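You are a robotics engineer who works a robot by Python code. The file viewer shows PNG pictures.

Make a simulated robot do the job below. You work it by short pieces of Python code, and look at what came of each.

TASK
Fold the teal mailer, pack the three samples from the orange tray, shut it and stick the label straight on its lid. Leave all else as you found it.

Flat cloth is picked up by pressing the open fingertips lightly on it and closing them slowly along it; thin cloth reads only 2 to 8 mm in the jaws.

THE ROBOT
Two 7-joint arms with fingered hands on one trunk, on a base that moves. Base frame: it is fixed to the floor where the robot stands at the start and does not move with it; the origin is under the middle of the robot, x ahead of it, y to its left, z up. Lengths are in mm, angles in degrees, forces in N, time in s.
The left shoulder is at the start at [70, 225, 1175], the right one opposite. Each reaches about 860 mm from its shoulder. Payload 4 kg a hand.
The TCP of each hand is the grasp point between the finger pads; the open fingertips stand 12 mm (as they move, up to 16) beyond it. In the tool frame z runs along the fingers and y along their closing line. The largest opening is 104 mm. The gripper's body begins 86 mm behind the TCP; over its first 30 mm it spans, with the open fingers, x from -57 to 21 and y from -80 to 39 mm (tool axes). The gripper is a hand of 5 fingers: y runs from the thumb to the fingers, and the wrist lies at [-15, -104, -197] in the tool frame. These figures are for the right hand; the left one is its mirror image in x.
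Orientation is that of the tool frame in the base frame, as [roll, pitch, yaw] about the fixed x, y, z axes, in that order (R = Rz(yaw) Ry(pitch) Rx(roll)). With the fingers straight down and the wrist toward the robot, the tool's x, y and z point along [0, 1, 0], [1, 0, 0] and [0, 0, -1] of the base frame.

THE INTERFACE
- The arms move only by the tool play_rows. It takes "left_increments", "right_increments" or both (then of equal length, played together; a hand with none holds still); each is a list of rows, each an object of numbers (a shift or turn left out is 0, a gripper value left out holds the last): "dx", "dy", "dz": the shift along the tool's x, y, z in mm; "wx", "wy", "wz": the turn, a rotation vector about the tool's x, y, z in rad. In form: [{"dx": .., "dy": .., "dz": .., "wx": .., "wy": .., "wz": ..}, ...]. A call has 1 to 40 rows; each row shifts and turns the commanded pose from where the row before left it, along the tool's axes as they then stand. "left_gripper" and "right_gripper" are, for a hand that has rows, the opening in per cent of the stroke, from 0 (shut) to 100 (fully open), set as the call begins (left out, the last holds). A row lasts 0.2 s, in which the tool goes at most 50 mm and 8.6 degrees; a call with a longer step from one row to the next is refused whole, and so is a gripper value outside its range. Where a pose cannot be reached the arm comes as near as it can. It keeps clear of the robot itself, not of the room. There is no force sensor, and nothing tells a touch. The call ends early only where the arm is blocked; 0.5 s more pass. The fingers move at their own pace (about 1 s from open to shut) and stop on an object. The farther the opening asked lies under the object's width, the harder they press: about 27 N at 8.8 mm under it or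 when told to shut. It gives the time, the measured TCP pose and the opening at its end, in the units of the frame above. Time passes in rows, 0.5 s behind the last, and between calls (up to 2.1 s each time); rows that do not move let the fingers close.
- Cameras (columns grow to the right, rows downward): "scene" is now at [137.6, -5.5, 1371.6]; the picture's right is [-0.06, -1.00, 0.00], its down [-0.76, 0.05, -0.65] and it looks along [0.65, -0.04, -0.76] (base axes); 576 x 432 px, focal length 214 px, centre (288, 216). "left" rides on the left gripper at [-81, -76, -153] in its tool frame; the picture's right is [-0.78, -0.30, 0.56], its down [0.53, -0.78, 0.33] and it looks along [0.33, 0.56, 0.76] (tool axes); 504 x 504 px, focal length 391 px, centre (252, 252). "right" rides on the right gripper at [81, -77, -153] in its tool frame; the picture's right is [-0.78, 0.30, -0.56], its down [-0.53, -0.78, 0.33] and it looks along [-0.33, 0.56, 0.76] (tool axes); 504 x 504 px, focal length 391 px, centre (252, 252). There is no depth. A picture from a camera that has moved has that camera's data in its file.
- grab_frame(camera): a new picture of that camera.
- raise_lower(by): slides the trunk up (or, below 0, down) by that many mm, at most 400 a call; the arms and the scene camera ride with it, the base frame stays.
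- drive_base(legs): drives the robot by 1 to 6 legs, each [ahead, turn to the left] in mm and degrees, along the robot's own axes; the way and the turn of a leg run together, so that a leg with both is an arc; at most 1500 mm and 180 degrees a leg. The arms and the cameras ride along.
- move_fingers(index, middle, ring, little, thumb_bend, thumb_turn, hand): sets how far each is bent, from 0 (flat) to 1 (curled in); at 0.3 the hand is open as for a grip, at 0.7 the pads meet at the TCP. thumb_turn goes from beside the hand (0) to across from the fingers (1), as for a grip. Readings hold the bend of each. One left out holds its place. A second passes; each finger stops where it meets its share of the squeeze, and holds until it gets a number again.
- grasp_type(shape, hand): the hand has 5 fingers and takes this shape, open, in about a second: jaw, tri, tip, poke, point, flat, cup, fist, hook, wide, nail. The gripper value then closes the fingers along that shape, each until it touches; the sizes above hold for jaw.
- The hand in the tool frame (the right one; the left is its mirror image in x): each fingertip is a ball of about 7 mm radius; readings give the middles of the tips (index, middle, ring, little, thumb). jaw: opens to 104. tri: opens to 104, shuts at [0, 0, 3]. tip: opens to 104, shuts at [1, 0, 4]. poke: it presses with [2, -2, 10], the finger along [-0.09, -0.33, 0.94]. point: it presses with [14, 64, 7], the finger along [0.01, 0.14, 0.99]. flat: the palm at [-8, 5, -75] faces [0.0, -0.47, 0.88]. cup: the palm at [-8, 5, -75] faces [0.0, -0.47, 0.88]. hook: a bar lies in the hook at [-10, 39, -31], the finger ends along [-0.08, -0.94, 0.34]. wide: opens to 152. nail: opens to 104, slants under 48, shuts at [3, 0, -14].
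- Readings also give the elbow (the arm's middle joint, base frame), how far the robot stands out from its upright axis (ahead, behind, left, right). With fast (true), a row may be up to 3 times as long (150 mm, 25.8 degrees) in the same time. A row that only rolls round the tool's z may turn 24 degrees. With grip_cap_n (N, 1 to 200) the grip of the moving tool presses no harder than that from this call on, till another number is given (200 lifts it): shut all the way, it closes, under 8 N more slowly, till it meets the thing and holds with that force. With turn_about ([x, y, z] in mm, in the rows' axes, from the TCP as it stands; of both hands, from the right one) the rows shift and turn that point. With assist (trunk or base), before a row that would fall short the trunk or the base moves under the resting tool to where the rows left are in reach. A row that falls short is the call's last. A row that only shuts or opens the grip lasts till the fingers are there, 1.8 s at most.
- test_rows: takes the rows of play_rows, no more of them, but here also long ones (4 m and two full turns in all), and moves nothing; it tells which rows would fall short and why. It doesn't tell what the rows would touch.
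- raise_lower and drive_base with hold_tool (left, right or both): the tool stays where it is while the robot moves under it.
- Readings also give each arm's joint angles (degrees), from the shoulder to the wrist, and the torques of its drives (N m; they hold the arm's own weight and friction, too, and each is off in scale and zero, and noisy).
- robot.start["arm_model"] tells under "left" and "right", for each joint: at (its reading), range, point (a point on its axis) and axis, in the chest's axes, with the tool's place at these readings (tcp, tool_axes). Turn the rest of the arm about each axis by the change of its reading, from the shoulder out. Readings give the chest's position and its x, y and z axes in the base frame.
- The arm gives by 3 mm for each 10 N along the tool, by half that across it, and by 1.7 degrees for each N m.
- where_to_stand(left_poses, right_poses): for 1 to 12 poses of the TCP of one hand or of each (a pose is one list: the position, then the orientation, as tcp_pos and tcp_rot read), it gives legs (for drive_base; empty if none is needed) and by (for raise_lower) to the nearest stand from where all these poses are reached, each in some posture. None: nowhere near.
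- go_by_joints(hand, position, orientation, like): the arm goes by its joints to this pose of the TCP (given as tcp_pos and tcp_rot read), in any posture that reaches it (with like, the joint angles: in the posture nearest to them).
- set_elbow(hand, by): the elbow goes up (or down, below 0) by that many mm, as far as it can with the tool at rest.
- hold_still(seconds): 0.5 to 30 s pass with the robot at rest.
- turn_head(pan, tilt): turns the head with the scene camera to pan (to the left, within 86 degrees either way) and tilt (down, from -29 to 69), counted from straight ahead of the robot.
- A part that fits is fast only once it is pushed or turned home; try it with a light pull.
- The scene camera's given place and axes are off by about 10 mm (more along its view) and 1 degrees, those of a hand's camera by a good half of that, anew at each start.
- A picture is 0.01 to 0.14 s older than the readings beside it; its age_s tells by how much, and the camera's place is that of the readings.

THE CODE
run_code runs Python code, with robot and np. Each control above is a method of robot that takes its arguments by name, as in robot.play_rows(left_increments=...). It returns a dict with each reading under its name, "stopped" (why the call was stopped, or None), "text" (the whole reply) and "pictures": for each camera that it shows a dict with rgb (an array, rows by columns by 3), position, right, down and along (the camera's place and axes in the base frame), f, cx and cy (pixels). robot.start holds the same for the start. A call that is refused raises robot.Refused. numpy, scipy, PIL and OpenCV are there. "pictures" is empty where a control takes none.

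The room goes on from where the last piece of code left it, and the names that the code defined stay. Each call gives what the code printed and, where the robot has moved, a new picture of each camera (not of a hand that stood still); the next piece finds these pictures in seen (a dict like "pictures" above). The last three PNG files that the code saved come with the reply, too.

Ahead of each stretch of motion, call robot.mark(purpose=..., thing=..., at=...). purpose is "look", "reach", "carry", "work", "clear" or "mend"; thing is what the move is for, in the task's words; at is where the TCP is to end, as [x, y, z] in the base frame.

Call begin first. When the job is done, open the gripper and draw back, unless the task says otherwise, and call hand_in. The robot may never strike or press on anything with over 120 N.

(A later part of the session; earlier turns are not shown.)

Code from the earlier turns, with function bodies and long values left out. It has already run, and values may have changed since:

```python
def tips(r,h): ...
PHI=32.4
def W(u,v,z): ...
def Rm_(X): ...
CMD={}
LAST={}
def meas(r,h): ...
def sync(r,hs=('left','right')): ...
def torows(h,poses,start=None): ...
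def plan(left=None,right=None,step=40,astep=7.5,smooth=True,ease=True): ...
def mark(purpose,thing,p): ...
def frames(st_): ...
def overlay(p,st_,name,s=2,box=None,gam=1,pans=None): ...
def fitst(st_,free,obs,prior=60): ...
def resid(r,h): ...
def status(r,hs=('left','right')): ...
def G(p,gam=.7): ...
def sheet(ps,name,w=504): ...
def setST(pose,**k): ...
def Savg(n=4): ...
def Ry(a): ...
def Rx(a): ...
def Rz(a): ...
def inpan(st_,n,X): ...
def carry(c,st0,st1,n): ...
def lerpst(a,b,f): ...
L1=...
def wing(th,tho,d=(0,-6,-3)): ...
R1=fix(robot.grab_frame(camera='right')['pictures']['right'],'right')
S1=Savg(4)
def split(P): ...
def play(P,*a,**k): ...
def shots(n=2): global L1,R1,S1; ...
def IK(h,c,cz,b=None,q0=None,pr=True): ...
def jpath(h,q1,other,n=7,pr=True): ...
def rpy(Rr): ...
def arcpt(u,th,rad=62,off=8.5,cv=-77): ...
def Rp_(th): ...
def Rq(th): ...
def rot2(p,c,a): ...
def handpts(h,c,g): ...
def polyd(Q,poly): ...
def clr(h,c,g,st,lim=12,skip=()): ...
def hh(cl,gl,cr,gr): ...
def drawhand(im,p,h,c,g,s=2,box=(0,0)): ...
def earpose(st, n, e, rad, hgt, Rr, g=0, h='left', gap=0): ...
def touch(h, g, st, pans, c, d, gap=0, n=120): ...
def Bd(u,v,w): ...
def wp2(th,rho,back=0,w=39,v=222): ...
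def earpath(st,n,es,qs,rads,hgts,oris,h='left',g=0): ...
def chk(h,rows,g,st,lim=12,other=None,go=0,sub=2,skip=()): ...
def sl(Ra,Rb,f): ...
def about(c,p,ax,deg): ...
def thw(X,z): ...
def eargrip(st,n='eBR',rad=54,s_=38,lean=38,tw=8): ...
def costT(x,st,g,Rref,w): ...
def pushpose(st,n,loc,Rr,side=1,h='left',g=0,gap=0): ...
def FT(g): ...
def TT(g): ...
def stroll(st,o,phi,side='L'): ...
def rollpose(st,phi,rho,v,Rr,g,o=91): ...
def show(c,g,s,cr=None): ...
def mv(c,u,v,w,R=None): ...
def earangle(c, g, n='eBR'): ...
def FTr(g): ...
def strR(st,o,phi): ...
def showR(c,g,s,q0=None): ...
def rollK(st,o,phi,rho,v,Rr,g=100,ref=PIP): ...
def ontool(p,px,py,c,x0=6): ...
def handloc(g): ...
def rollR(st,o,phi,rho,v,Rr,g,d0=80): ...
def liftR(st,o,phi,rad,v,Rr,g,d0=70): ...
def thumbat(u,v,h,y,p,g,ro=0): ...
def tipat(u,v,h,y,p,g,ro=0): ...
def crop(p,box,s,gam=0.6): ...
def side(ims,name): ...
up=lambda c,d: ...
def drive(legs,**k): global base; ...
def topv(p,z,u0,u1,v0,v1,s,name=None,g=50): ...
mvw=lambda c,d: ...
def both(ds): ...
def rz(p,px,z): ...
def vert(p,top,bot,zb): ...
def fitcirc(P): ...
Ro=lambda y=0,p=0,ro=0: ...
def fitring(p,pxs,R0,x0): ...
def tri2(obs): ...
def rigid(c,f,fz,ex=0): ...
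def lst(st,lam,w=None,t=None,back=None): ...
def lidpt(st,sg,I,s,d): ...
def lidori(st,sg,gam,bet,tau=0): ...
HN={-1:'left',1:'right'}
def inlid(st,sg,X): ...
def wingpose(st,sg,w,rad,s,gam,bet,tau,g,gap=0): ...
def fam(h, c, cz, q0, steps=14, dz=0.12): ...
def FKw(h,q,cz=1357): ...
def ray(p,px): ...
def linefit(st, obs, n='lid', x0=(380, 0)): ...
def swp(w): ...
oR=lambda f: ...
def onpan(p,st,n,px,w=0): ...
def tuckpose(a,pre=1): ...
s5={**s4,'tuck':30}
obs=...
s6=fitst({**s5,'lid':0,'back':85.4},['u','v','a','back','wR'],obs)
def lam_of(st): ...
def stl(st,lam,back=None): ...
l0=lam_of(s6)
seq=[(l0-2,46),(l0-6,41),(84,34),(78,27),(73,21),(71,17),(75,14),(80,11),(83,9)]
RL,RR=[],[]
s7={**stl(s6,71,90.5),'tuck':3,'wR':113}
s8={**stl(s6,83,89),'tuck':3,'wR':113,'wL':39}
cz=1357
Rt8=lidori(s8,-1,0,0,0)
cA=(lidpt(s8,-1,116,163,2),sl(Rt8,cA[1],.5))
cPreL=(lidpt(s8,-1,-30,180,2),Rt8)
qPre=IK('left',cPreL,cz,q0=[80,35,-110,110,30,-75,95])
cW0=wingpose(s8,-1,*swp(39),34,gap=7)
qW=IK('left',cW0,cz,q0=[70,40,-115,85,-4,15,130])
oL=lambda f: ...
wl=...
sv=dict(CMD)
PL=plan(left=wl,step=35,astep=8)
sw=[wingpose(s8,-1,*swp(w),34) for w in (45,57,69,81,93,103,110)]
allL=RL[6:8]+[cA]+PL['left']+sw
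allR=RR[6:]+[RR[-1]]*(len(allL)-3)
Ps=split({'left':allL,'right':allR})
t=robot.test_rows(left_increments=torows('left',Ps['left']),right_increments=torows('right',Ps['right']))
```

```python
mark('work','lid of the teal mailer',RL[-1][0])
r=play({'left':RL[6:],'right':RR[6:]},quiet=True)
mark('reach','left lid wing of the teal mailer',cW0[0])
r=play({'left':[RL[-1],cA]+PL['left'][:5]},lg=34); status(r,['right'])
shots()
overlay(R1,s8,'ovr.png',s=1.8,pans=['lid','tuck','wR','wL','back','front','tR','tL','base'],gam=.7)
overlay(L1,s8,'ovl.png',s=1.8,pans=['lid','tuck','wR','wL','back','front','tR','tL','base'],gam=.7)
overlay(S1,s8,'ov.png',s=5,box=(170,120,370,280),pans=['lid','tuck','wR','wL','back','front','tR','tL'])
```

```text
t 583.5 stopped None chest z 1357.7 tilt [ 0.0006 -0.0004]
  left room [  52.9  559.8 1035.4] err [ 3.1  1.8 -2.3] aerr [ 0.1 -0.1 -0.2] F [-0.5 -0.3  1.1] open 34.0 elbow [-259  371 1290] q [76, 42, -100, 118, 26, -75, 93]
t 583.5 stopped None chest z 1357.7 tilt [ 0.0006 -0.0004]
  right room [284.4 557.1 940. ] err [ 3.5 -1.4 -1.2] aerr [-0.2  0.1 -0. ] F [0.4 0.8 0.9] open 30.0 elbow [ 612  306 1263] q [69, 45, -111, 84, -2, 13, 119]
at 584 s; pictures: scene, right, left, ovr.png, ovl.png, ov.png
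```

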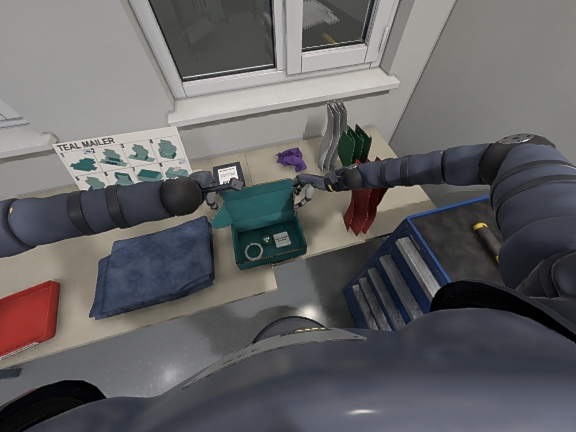

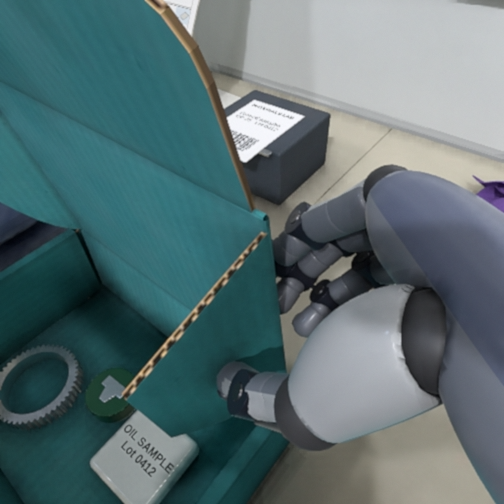

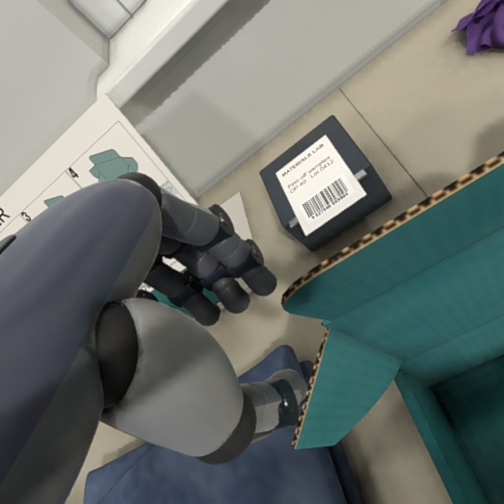

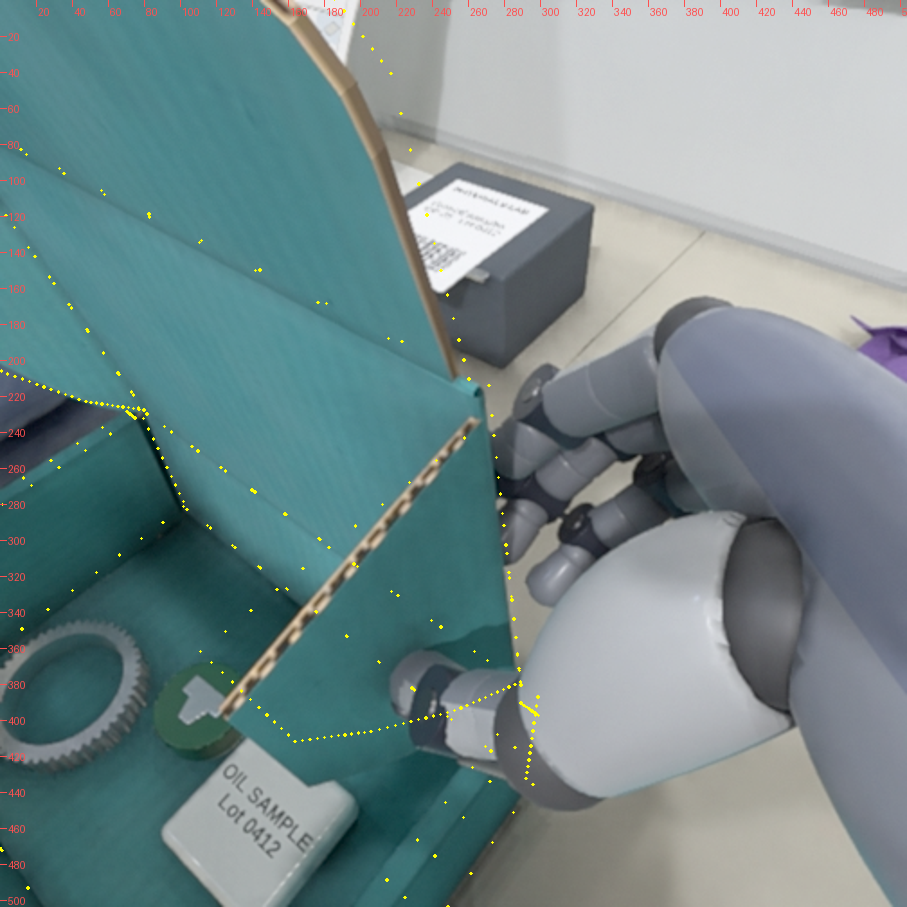

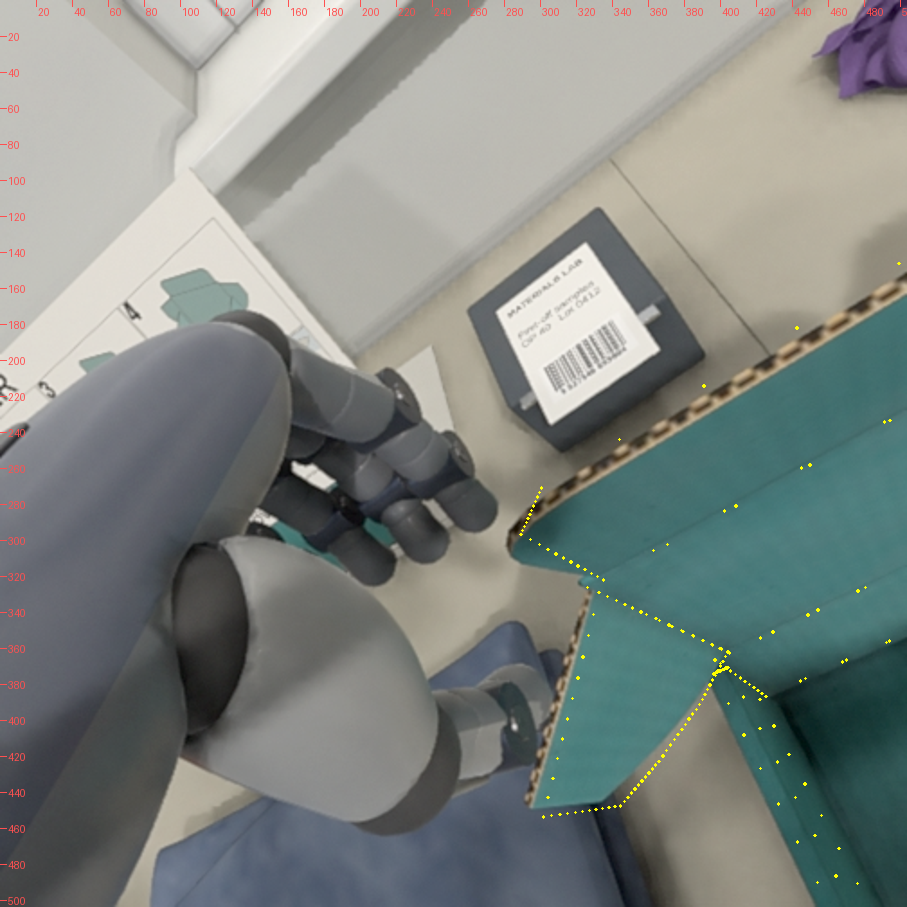

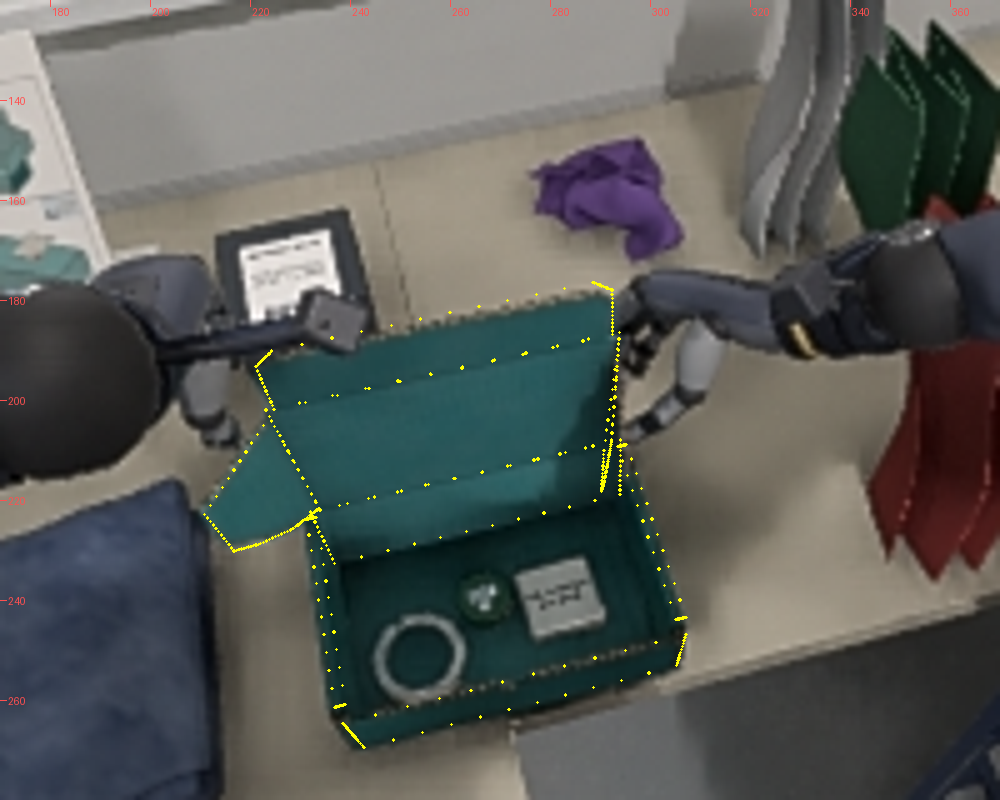

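```python
obs=[(R1,('wR',110.5,300),(264,233)),(R1,('lid',110.5,307),(266,217)),(R1,('wR',177,274),(123,396)),(R1,('base',-112.8,77,1.5),(102,285)),(R1,('tL',-206,73.5),(74,234)),
(L1,('wL',-110.5,300),(328,328)),(L1,('wL',-177,274),(294,448)),(L1,('wL',-177,212),(334,445)),(L1,('base',-112.8,77,1.5),(428,389)),
(S1,('base',-121,-77),(240.3,269.5)),(S1,('base',121,-77),(305.5,253.5)),(S1,('tR',199,-73.7),(307,244))]
s9=fitst({**s8,'tuck':9},['u','v','a','back','lid','wR','wL'],obs); print(lam_of(s9))
pose=np.array([*W(s9['u'],s9['v'],0)[:2],s9['a']+PHI])
print(np.array([inlid(s9,1,x) for x in tips(LAST['r'],'right')]))
CMD['left']=(CMD['left'][0]+W(3,1.5,-1),CMD['left'][1])
cW0=wingpose(s9,-1,*swp(s9['wL']),34,gap=3)
wl=[(lidpt(s9,-1,-50,182,-4),oL(.25)),(lidpt(s9,-1,-52,168,-16),oL(.5)),(lidpt(s9,-1,-42,130,-25),oL(.78)),cW0]
PL=plan(left=wl,step=35,astep=8); chk('left',PL['left'],34,s9,14)
sw=[wingpose(s9,-1,*swp(w),34) for w in (47,59,71,83,94,102,107)]
t=robot.test_rows(left_increments=torows('left',split({'left':PL['left']+sw})['left'])); print(t['text'][:100])
```

```text
{'u': 178.8, 'v': 498.6, 'a': -0.9, 'back': 85.1, 'lid': 12.5, 'wR': 99.7, 'wL': 37.0} res [ 2.  -2.1 -2.1 -0.3 -0.4  0.2  1.1  0.  -2.9 -1.2  0.5  0.8 -0.3  0.1
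  3.2 -2.9  1.4 -1.   0.5  1.2  0.1  1.  -0.4  1.1]
82.4
[[ 21  84  -6]
 [  9  72  -9]
 [ -6  64 -10]
 [-23  62 -20]
 [ -2  81  35]]
0 [-138   60  257] {}  wrist [  14  433 1219]
1 [-156   65  257] {}  wrist [ -33  438 1211]
2 [-161   74  249] {}  wrist [ -66  454 1197]
3 [-158   84  230] {}  wrist [ -87  479 1174]
4 [-153   88  202] {'wL': (13, 'thT')}  wrist [-102  503 1144]
5 [-150   83  170] {'wL': (6, 'thT')}  wrist [-111  519 1112]
6 [-150   80  155] {'wL': (2, 'thT')}  wrist [-115  526 1096]
every row is in reach
left fingertips at the last pose, as now bent (base frame): [[541.0, 233.0, 94
at 584 s; pictures: scene
```

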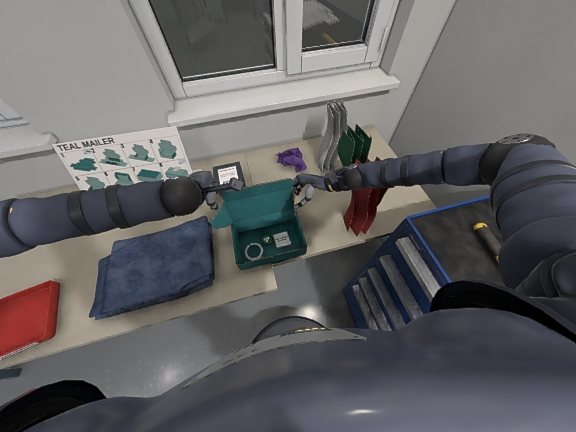

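```python
mark('reach','left lid wing of the teal mailer',cW0[0])
r=play(PL,quiet=True); e=Rm_(meas(r,'left')[0]-CMD['left'][0]); print(e.round(1), inpan(s9,'wL',tips(r,'left')[4]).round(1))
assert abs(inpan(s9,'wL',tips(r,'left')[4])[2]+12)<5
sw=[wingpose(s9,-1,*swp(w),34) for w in (44,56,68,80,92,102,109)]
mark('work','left lid wing of the teal mailer',sw[-1][0])
r=play({'left':sw}); status(r,['right'])
shots(); s10={**s9,'wL':105,'wR':104}
overlay(R1,s10,'ovr.png',s=1.8,pans=['lid','tuck','wR','wL','back','front','tR','tL','base'],gam=.7)
overlay(L1,s10,'ovl.png',s=1.8,pans=['lid','tuck','wR','wL','back','front','tR','tL','base'],gam=.7)
overlay(S1,s10,'ov.png',s=5,box=(170,120,370,280),pans=['lid','tuck','wR','wL','back','front','tR','tL'])
```

```text
[-3.   1.8  1.8] [-159.5  235.6  -16. ]
t 587.5 stopped None chest z 1356.5 tilt [0.0001 0.0002]
  left room [ 76.3 560.7 940.8] err [-3.1 -1.8  0.2] aerr [-0.1  0.1 -0.1] F [-3.1  1.1  0.6] open 34.0 elbow [-269  363 1291] q [77, 43, -125, 88, 54, 11, 69]
t 587.5 stopped None chest z 1356.5 tilt [0.0001 0.0002]
  right room [283.9 557.  939.9] err [ 2.9 -1.5 -1.3] aerr [-0.2  0.1  0.1] F [-0.2  1.4 -1.6] open 27.7 elbow [ 612  306 1263] q [69, 45, -111, 84, -2, 13, 119]
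at 587 s; pictures: scene, left, ovr.png, ovl.png, ov.png
```

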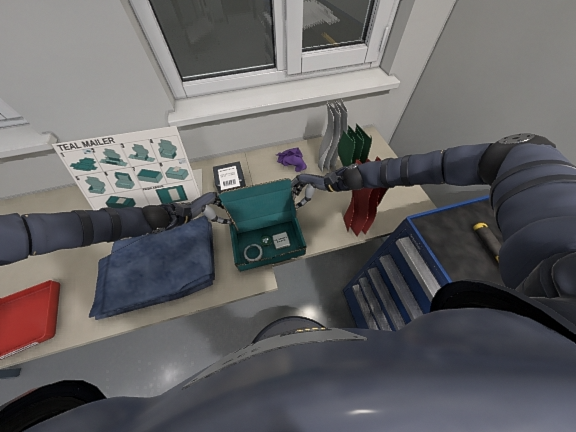

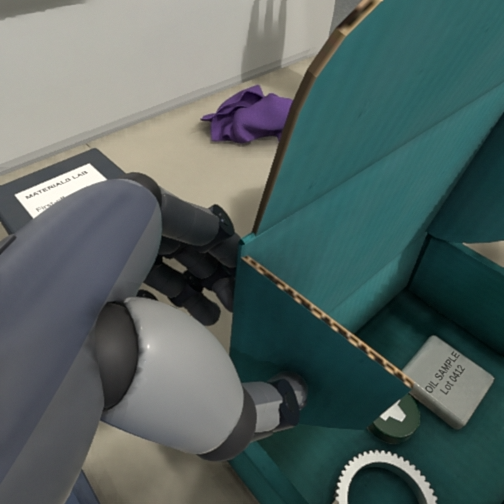

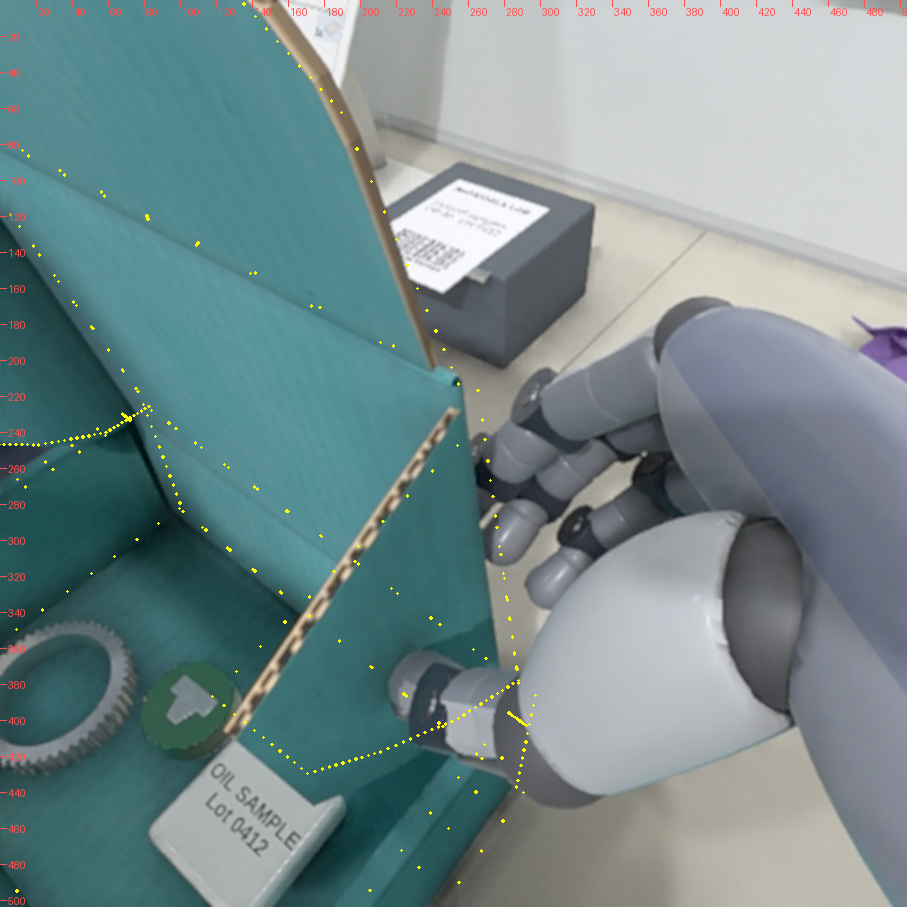

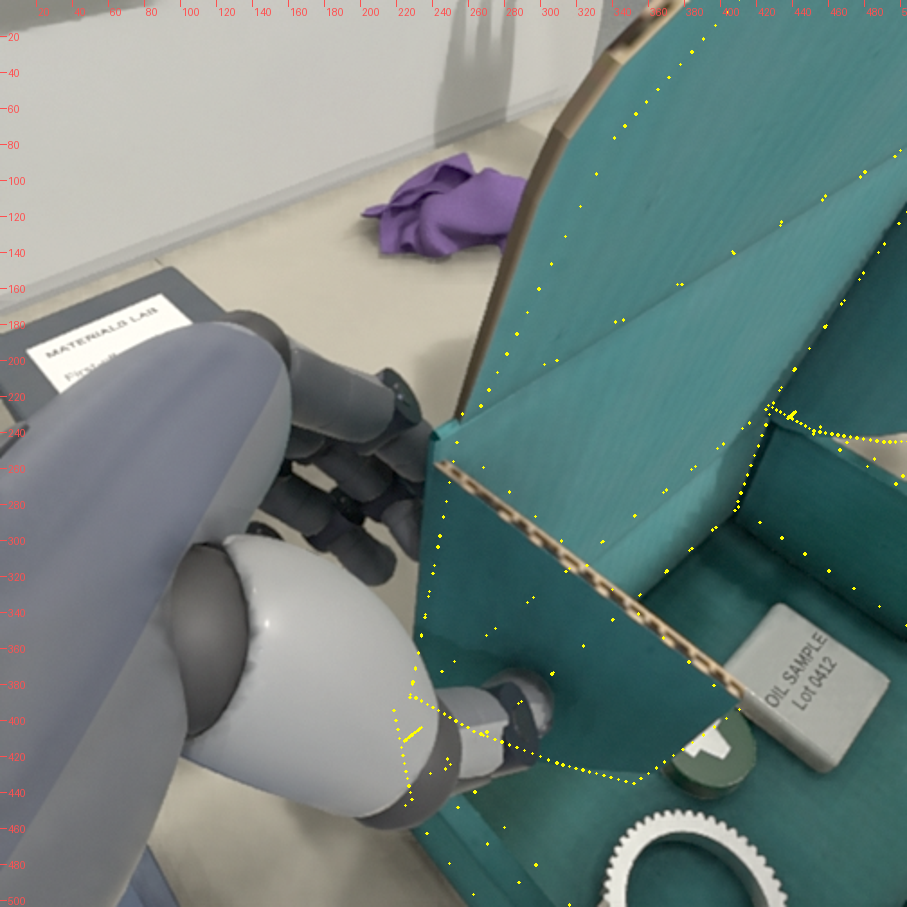

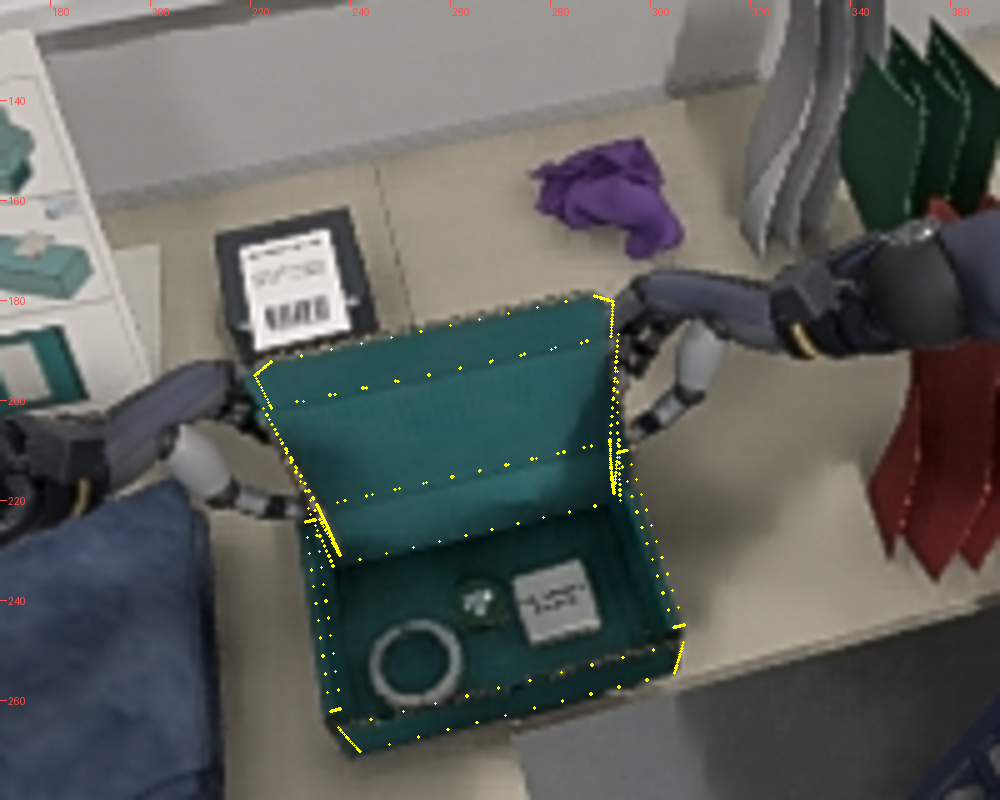

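```python
obs=[(R1,('wR',110.5,300),(253,228)),(R1,('lid',110.5,307),(255,212)),(R1,('wR',177,274),(126,407)),(R1,('base',-112.8,77,1.5),(97,285)),(R1,('tL',-206,73.5),(73,236)),
(L1,('wL',-110.5,300),(243,257)),(L1,('wL',-177,274),(412,385)),(L1,('lid',-110.5,307),(241,241)),(L1,('base',112.8,77,1.5),(407,288)),(L1,('tR',206,73.5),(429,235)),
(S1,('base',-121,-77),(240,271.3)),(S1,('base',121,-77),(304.5,255)),(S1,('tR',199,-73.7),(306,245.5))]
s10=fitst(s10,['u','v','a','back','lid','wR','wL'],obs); print(lam_of(s10))
pose=np.array([*W(s10['u'],s10['v'],0)[:2],s10['a']+PHI])
r=LAST['r']
for h,sg in (('left',-1),('right',1)): print(np.array([inlid(s10,sg,x) for x in tips(r,h)]).tolist(), inpan(s10,'wL' if sg<0 else 'wR',tips(r,h)[4]).round(1))
```

```text
{'u': 173.5, 'v': 497.2, 'a': -0.8, 'back': 85.2, 'lid': 12.0, 'wR': 92.7, 'wL': 112.1} res [ 1.4 -1.5 -3.   0.3  0.1 -0.1  2.3 -1.1 -6.1 -4.2 -0.1 -1.7 -0.1 -0.
  3.9  0.5 -3.   0.5  6.7  1.3 -0.3  0.1  0.1  0.  -0.5  0.2]
82.8
[[29, 84, -9], [17, 73, -14], [3, 65, -20], [-12, 65, -29], [4, 81, 36]] [-145.   237.1  -10. ]
[[17, 83, -6], [4, 71, -10], [-11, 64, -10], [-28, 62, -20], [-7, 80, 35]] [144.7 236.4  -8.6]
at 587 s; pictures: none, as the robot has not moved
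```

```python
r=LAST['r']; TP={h:np.array(r[h+'_fingertips']) for h in ('left','right')}; print(TP['right'].round().tolist(),TP['left'].round().tolist())
def wedge(st,sg,w,sth,gam,bet,tau,dI=-7.5,dT=-9):
    h=HN[sg]; Rr=lidori(st,sg,gam,bet,tau); M=frames(st)['lid'][0]; T=TP[h]@Rr.T@M   # tips in lid axes, relative to TCP
    d=dI-T[:3,2].max()              # TCP's d so that the nearest finger touches the lid's back
    dth=d+T[4,2]; w_=np.radians(w)
    rad=(dth-dT*np.cos(w_))/np.sin(w_); Ith=-rad*np.cos(w_)+dT*np.sin(w_)
    X=lidpt(st,sg,Ith,sth,dth)-Rr@TP[h][4]
    return (X,Rr)
lams=[82.8,79,73,67,61,55,49,45,42.5]
RL,RR=[],[]; qq={h:np.array(r[h+'_joint angles']) for h in TP}
for i,lam in enumerate(lams):
    f=(82.8-lam)/40.3; st=stl(s10,lam,np.interp(lam,[60,70,82.8],[89.5,88.5,85.2])); st['wL']=st['wR']=107
    cl=wedge(st,-1,108,81+3*f,23,41.5,20*f,dI=-8.5+f); cr=wedge(st,1,np.interp(lam,[79,82.8],[108,102]),80+4*f,24,42-5*f,20*f,dI=-6.5)
    RL.append(cl);RR.append(cr)
    wr_=Rm_(cr[0]+cr[1]@[-15,-104,-197])
    print(lam,'R wrist',wr_.round(),'cloth',np.linalg.norm(wr_-[489,np.clip(wr_[1],437,610),min(wr_[2],1030)]).round(),clr('right',cr,27,st,12,skip=('wR',)),clr('left',cl,33,st,12,skip=('wL',)),inlid(st,1,cr[0]+cr[1]@TP['right'][0]),inlid(st,1,cr[0]+cr[1]@TP['right'][4]))
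print(Rm_(RL[0][0]-meas(r,'left')[0]).round(1),Rm_(RR[0][0]-meas(r,'right')[0]).round(1))
sync(r)
Ps=split({'left':RL,'right':RR})
t=robot.test_rows(left_increments=torows('left',Ps['left']),right_increments=torows('right',Ps['right'])); print(t['text'][:200])
```

```text
[[6.0, 22.0, 5.0], [-11.0, 22.0, 4.0], [-27.0, 16.0, 0.0], [-42.0, 18.0, -12.0], [-1.0, -24.0, 2.0]] [[-6.0, 25.0, 4.0], [11.0, 25.0, 3.0], [28.0, 25.0, -0.0], [41.0, 27.0, -12.0], [-0.0, -26.0, 3.0]]
82.8 R wrist [ 451.  502. 1071.] cloth 56.0 {'lid': (-5, 'idxT')} {'lid': (-2, 'idxT')} [22 83 -6] [-2 80 33]
79 R wrist [ 446.  491. 1068.] cloth 57.0 {'lid': (-5, 'idxT')} {'lid': (-3, 'idxT')} [26 82 -6] [ 1 80 33]
73 R wrist [ 444.  473. 1063.] cloth 56.0 {'lid': (-5, 'idxT')} {'lid': (-3, 'idxT')} [26 80 -7] [ 1 81 33]
67 R wrist [ 442.  456. 1056.] cloth 54.0 {'lid': (-5, 'idxT')} {'lid': (-3, 'idxT')} [26 79 -7] [ 1 82 33]
61 R wrist [ 440.  441. 1049.] cloth 52.0 {'lid': (-5, 'idxT')} {'lid': (-3, 'idxT')} [26 77 -7] [ 1 82 33]
55 R wrist [ 438.  427. 1040.] cloth 52.0 {'lid': (-5, 'idxT')} {'lid': (-3, 'idxT')} [26 76 -6] [ 1 83 32]
49 R wrist [ 437.  414. 1030.] cloth 57.0 {'lid': (-5, 'idxT')} {'lid': (-4, 'idxT')} [26 74 -7] [ 1 83 32]
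45 R wrist [ 435.  406. 1023.] cloth 62.0 {'lid': (-5, 'idxT')} {'lid': (-4, 'idxT')} [26 73 -7] [ 1 84 32]
42.5 R wrist [ 435.  401. 1018.] cloth 65.0 {'lid': (-5, 'idxT')} {'lid': (-4, 'idxT')} [25 73 -7] [ 1 84 31]
[-1.7 -0.3 -0.2] [-5.4  1.3  0.1]
every row is in reach
left fingertips at the last pose, as now bent (base frame): [[496.0, 206.0, 914.0], [498.0, 221.0, 906.0], [499.0, 238.0, 902.0], [497.0, 256.0, 906.0], [451.0, 207.0, 890.0]]
ri
at 587 s; pictures: scene
```

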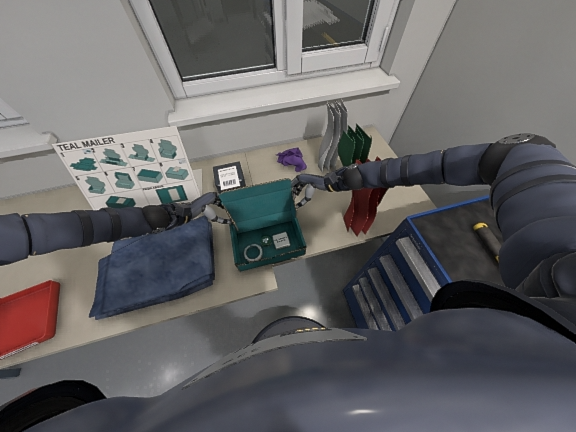

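```python
RL,RR=[],[]
for i,lam in enumerate(lams):
    f=(82.8-lam)/40.3; st=stl(s10,lam,np.interp(lam,[60,70,82.8],[89.5,88.5,85.2])); st['wL']=st['wR']=107
    cl=wedge(st,-1,110,81+3*f,23,41.5,20*f,dI=-8.5+f); cr=wedge(st,1,np.interp(lam,[79,82.8],[108,102]),80+4*f,24,42-11*min(1,1.6*f),20*f,dI=-6.5)
    RL.append(cl);RR.append(cr); wr_=Rm_(cr[0]+cr[1]@[-15,-104,-197])
    print(lam,np.linalg.norm(wr_-[489,np.clip(wr_[1],437,610),min(wr_[2],1030)]).round(),clr('right',cr,27,st,14,skip=('wR',)))
Ps=split({'left':RL,'right':RR})
t=robot.test_rows(left_increments=torows('left',Ps['left']),right_increments=torows('right',Ps['right'])); assert 'short' not in t['text']
mark('work','lid of the teal mailer',RR[-1][0])
r=play(Ps)
shots(); s11={**stl(s10,42.5,90),'wL':108,'wR':108}
overlay(R1,s11,'ovr.png',s=1.8,pans=['lid','tuck','wR','wL','back','front','tR','tL','base'],gam=.7)
overlay(L1,s11,'ovl.png',s=1.8,pans=['lid','tuck','wR','wL','back','front','tR','tL','base'],gam=.7)
overlay(S1,s11,'ov.png',s=5,box=(170,140,370,300),pans=['lid','tuck','wR','wL','back','front','tR','tL'])
```

```text
82.8 56.0 {'lid': (-5, 'idxT')}
79 61.0 {'lid': (-5, 'idxT')}
73 65.0 {'lid': (-5, 'idxT')}
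67 69.0 {'lid': (-5, 'idxT')}
61 73.0 {'lid': (-5, 'idxT')}
55 76.0 {'lid': (-5, 'idxT')}
49 79.0 {'lid': (-5, 'idxT')}
45 82.0 {'lid': (-5, 'idxT')}
42.5 84.0 {'lid': (-5, 'idxT')}
t 589.6 stopped None chest z 1356.5 tilt [-0.0002 -0.0003]
  left room [ 75.2 511.9 905.2] err [0.3 0.4 1.4] aerr [ 0.2 -0.3 -0.1] F [-4.4 -1.8  4.6] open 36.2 elbow [-302  236 1159] q [28, 50, -72, 94, 42, 6, 34]
  right room [272.5 511.9 908.7] err [-2.1  2.9  2.5] aerr [0.4 0.  0.2] F [ 2.6 -0.4  3.3] open 28.3 elbow [ 621  208 1169] q [32, 50, -76, 99, -30, -8, 100]
at 590 s; pictures: scene, right, left, ovr.png, ovl.png, ov.png
```

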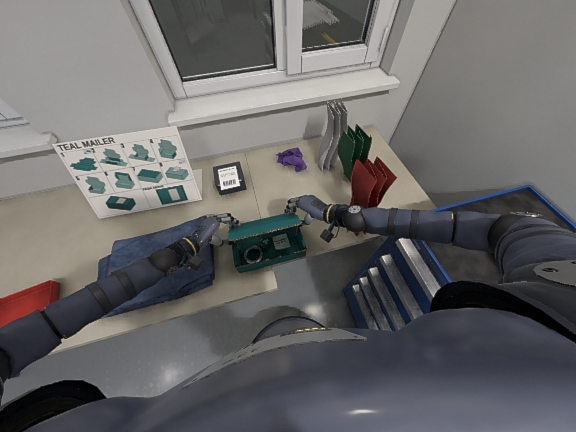

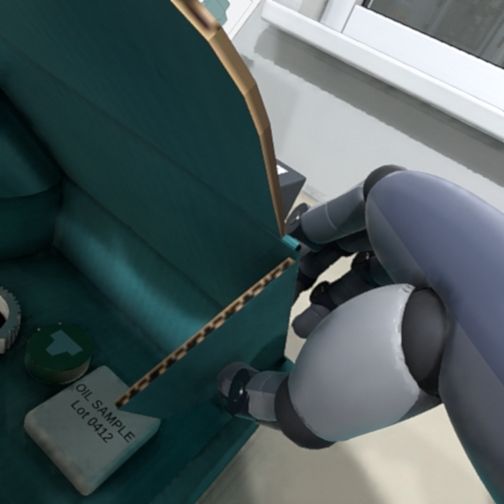

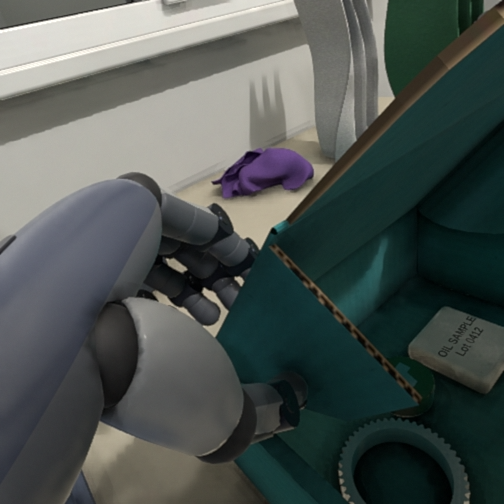

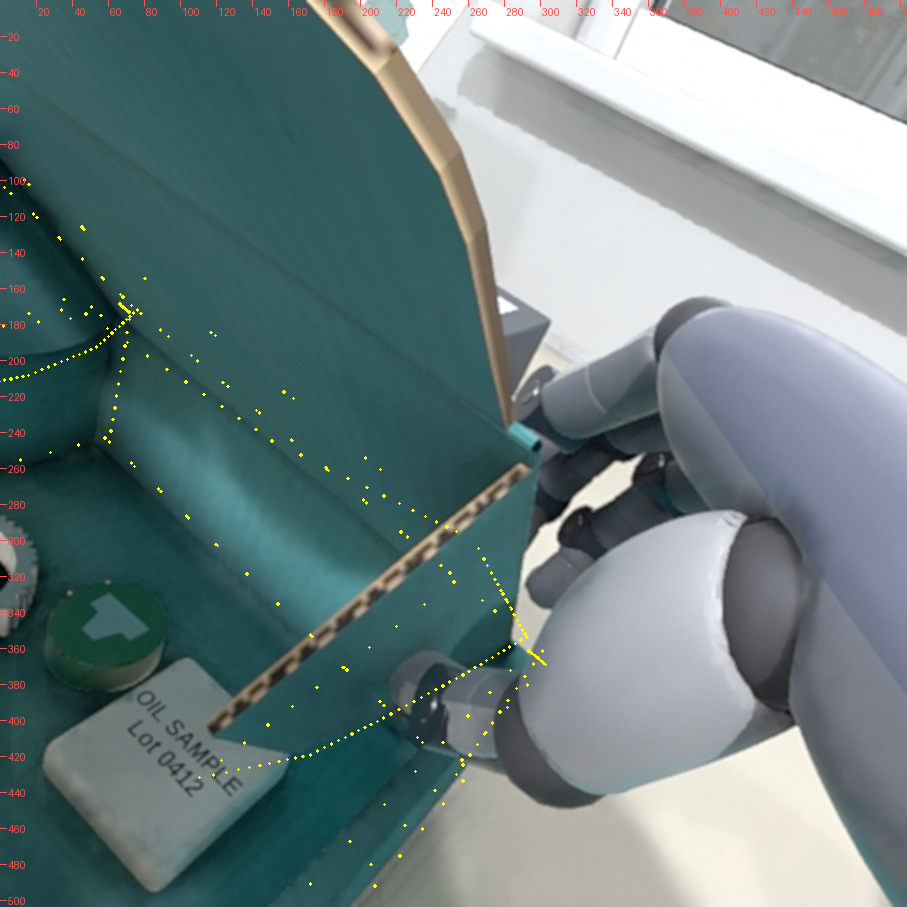

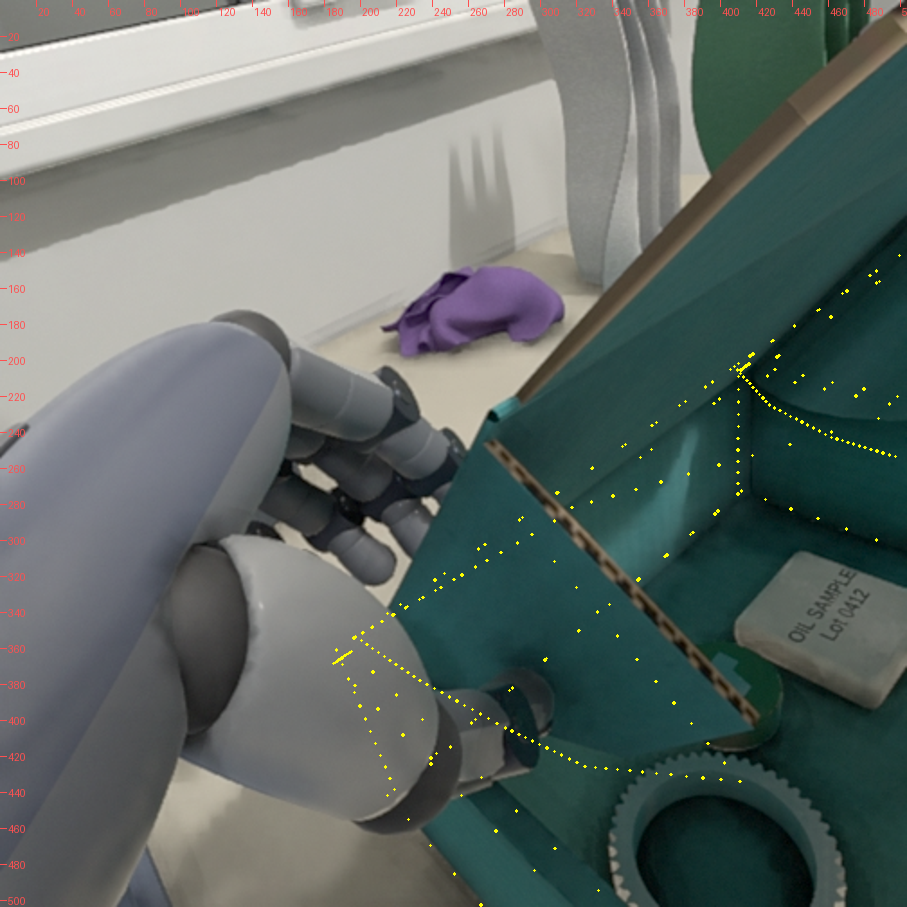

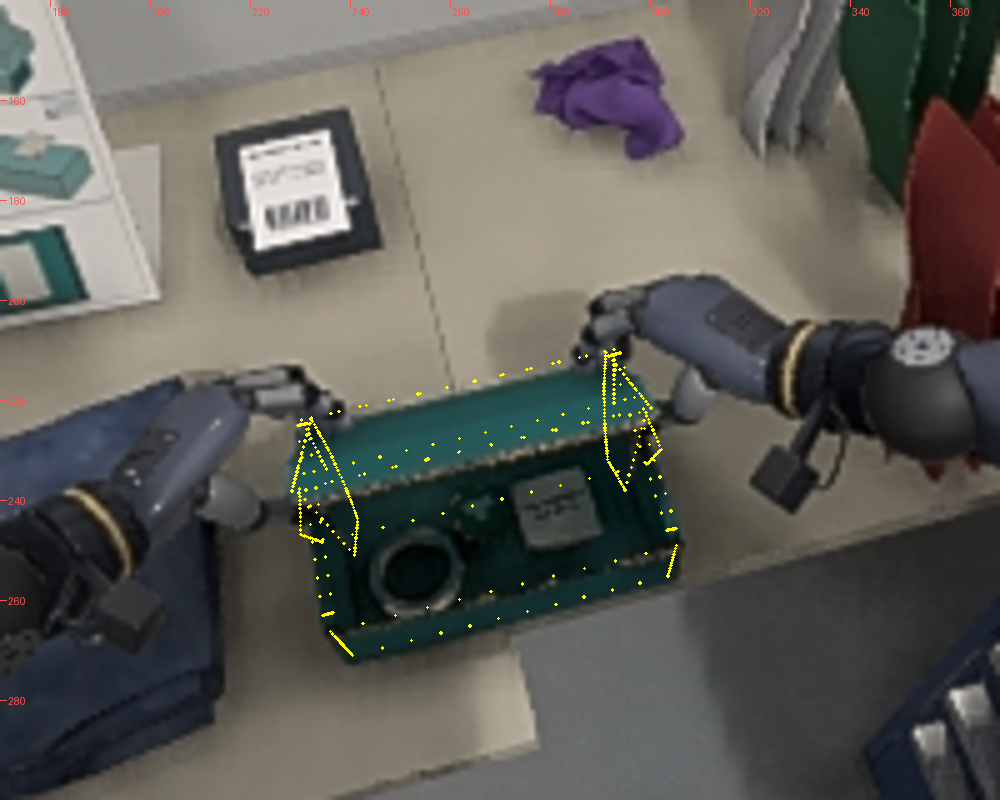

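```python
obs=[(R1,('wR',110.5,300),(293,260)),(R1,('lid',110.5,307),(299,247)),(R1,('wR',177,274),(117,405)),(R1,('base',-112.8,77,1.5),(53,249)),(R1,('lid',-110.5,157),(64,176)),
(L1,('wL',-110.5,300),(272,245)),(L1,('wL',-177,274),(422,403)),(L1,('lid',-110.5,307),(273,230)),(L1,('base',112.8,77,1.5),(417,276)),(L1,('lid',110.5,157),(418,207)),
(S1,('base',-121,-77),(240,272.3)),(S1,('base',121,-77),(304.5,256)),(S1,('tR',199,-73.7),(306,246.5))]
s12=fitst(s11,['u','v','a','back','lid','wR','wL'],obs); print(lam_of(s12))
r=LAST['r']
for h,sg in (('left',-1),('right',1)): print(np.array([inlid(s12,sg,x) for x in tips(r,h)]).tolist(), inpan(s12,'wL' if sg<0 else 'wR',tips(r,h)[4]).round(1), np.array(r[h+'_fingertips']).round().tolist())
overlay(R1,s12,'ovr.png',s=1.8,pans=['lid','tuck','wR','wL','back','front','tR','tL','base'],gam=.5)
overlay(L1,s12,'ovl.png',s=1.8,pans=['lid','tuck','wR','wL','back','front','tR','tL','base'],gam=.5)
```

```text
{'u': 172.1, 'v': 487.5, 'a': -0.9, 'back': 91.2, 'lid': 36.9, 'wR': 106.6, 'wL': 108.9} res [ 5.9 -0.9  1.8  0.5 -5.9  0.5  0.4  0.1  0.2 -2.  -4.4  0.1 -0.3 -0.1
  1.5  1.9 -1.   3.7  0.2  1.  -0.5  1.7  0.4  1.6 -0.2  1.9]
51.9
[[29, 65, -8], [17, 54, -10], [4, 45, -14], [-12, 42, -23], [5, 70, 39]] [-148.8  226.3   -8.2] [[-6.0, 26.0, 4.0], [11.0, 25.0, 3.0], [28.0, 25.0, -0.0], [41.0, 27.0, -12.0], [0.0, -27.0, 3.0]]
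[[27, 64, -10], [13, 56, -12], [-4, 51, -12], [-21, 51, -23], [1, 70, 31]] [140.5 226.3  -7.5] [[5.0, 24.0, 5.0], [-11.0, 22.0, 4.0], [-27.0, 16.0, 0.0], [-42.0, 18.0, -12.0], [-1.0, -24.0, 2.0]]
at 590 s; pictures: ovr.png, ovl.png
```

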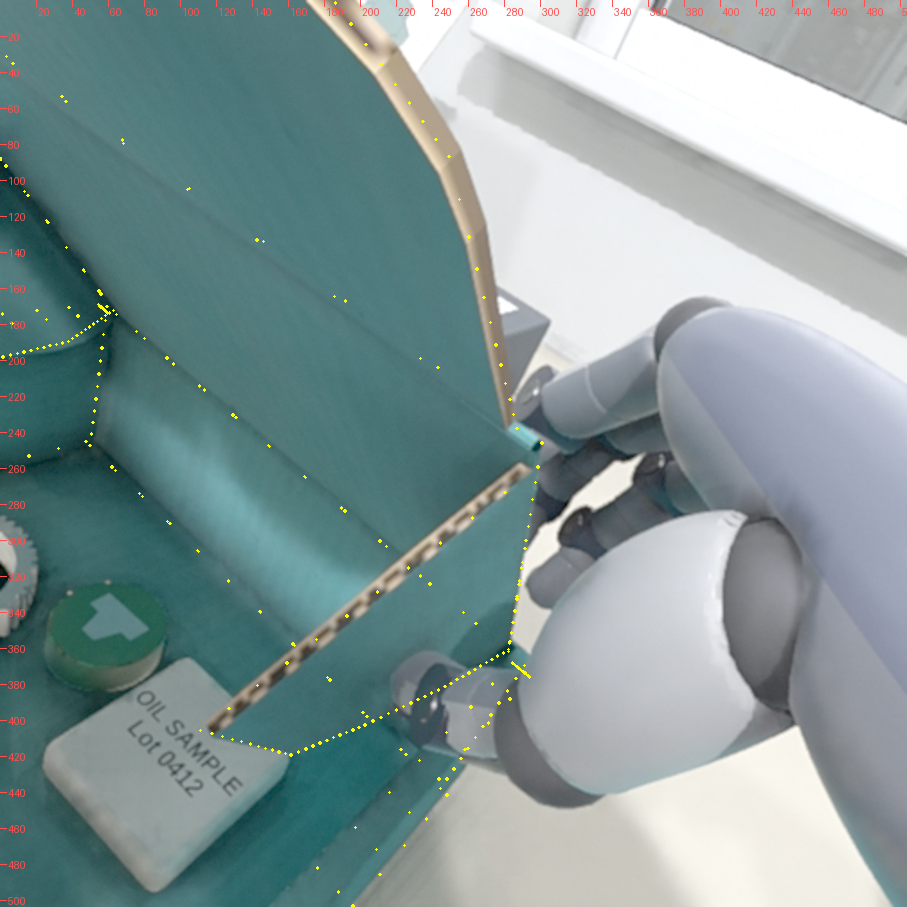

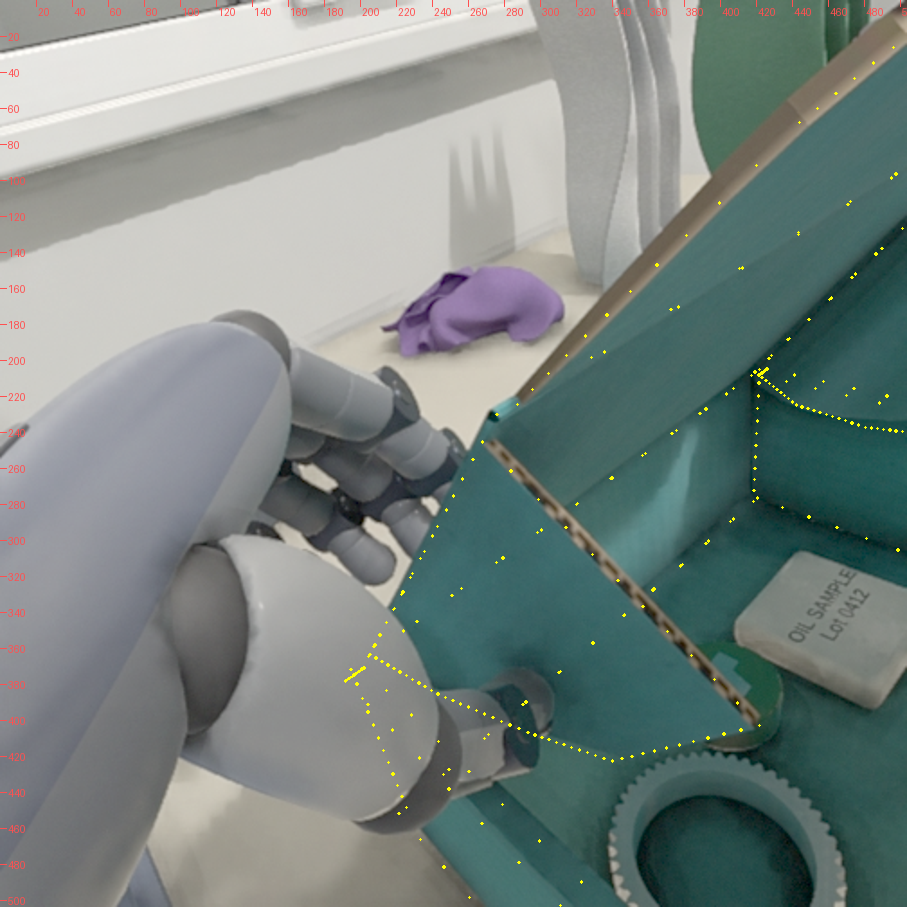

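```python
pose=np.array([*W(s12['u'],s12['v'],0)[:2],s12['a']+PHI])
RL,RR=[],[]
for lam in (49,44.5,41,39.5):
    st=stl(s12,lam); cl=carry(CMD['left'],s12,st,'lid'); cr=carry(CMD['right'],s12,st,'lid'); RL.append(cl); RR.append(cr)
    print(lam,clr('right',cr,27,st,20,skip=('wR','lid')),clr('left',cl,35,st,20,skip=('wL','lid')),Rm_(cr[0]+cr[1]@[-15,-104,-197]).round(),Rm_(cl[0]+cl[1]@[15,-104,-197]).round())
Ps=split({'left':RL,'right':RR})
t=robot.test_rows(left_increments=torows('left',Ps['left']),right_increments=torows('right',Ps['right'])); print(t['text'][:60])
```

```text
49 {} {'tL': (18, 'thT'), 'iL': (19, 'thT')} [ 420.  381. 1018.] [-98. 407. 999.]
44.5 {'tR': (16, 'thT'), 'iR': (17, 'thT')} {'oL': (18, 'thT'), 'tL': (13, 'thT'), 'iL': (14, 'thT')} [ 419.  369. 1004.] [-98. 397. 986.]
41 {'oR': (16, 'thT'), 'tR': (12, 'thT'), 'iR': (13, 'thT')} {'oL': (14, 'th2'), 'tL': (8, 'thT'), 'iL': (9, 'thT')} [419. 361. 992.] [-98. 389. 976.]
39.5 {'oR': (14, 'thT'), 'tR': (10, 'thT'), 'iR': (11, 'thT')} {'oL': (13, 'th2'), 'tL': (7, 'thT'), 'iL': (7, 'thT')} [419. 358. 986.] [-98. 386. 971.]
every row is in reach
left fingertips at the last pose, as n
at 590 s; pictures: scene
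```

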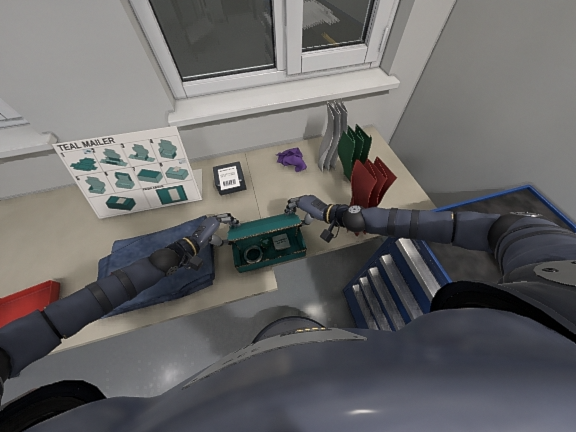

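```python
mark('work','lid of the teal mailer',RR[-1][0])
r=play(Ps)
shots(); s13=stl(s12,40.5)
overlay(R1,s13,'ovr.png',s=1.8,pans=['lid','tuck','wR','wL','back','front','tR','tL','base'],gam=.5)
overlay(L1,s13,'ovl.png',s=1.8,pans=['lid','tuck','wR','wL','back','front','tR','tL','base'],gam=.5)
overlay(S1,s13,'ov.png',s=5,box=(170,140,370,300),pans=['lid','tuck','wR','wL','back','front','tR','tL'])
```

```text
t 590.9 stopped None chest z 1356.9 tilt [-0.0002 -0.0001]
  left room [ 76.5 503.7 892.5] err [1.7 0.4 1.1] aerr [ 0.3  0.  -0. ] F [-4.3 -0.   2.5] open 36.1 elbow [-289  205 1132] q [17, 46, -64, 92, 40, 14, 19]
  right room [272.2 502.5 896.8] err [-2.2  2.2  2.9] aerr [0.1 0.2 0. ] F [ 1.8 -0.8  2.9] open 28.5 elbow [ 578  115 1091] q [4, 39, -42, 96, -50, 4, 91]
at 591 s; pictures: scene, right, left, ovr.png, ovl.png, ov.png
```

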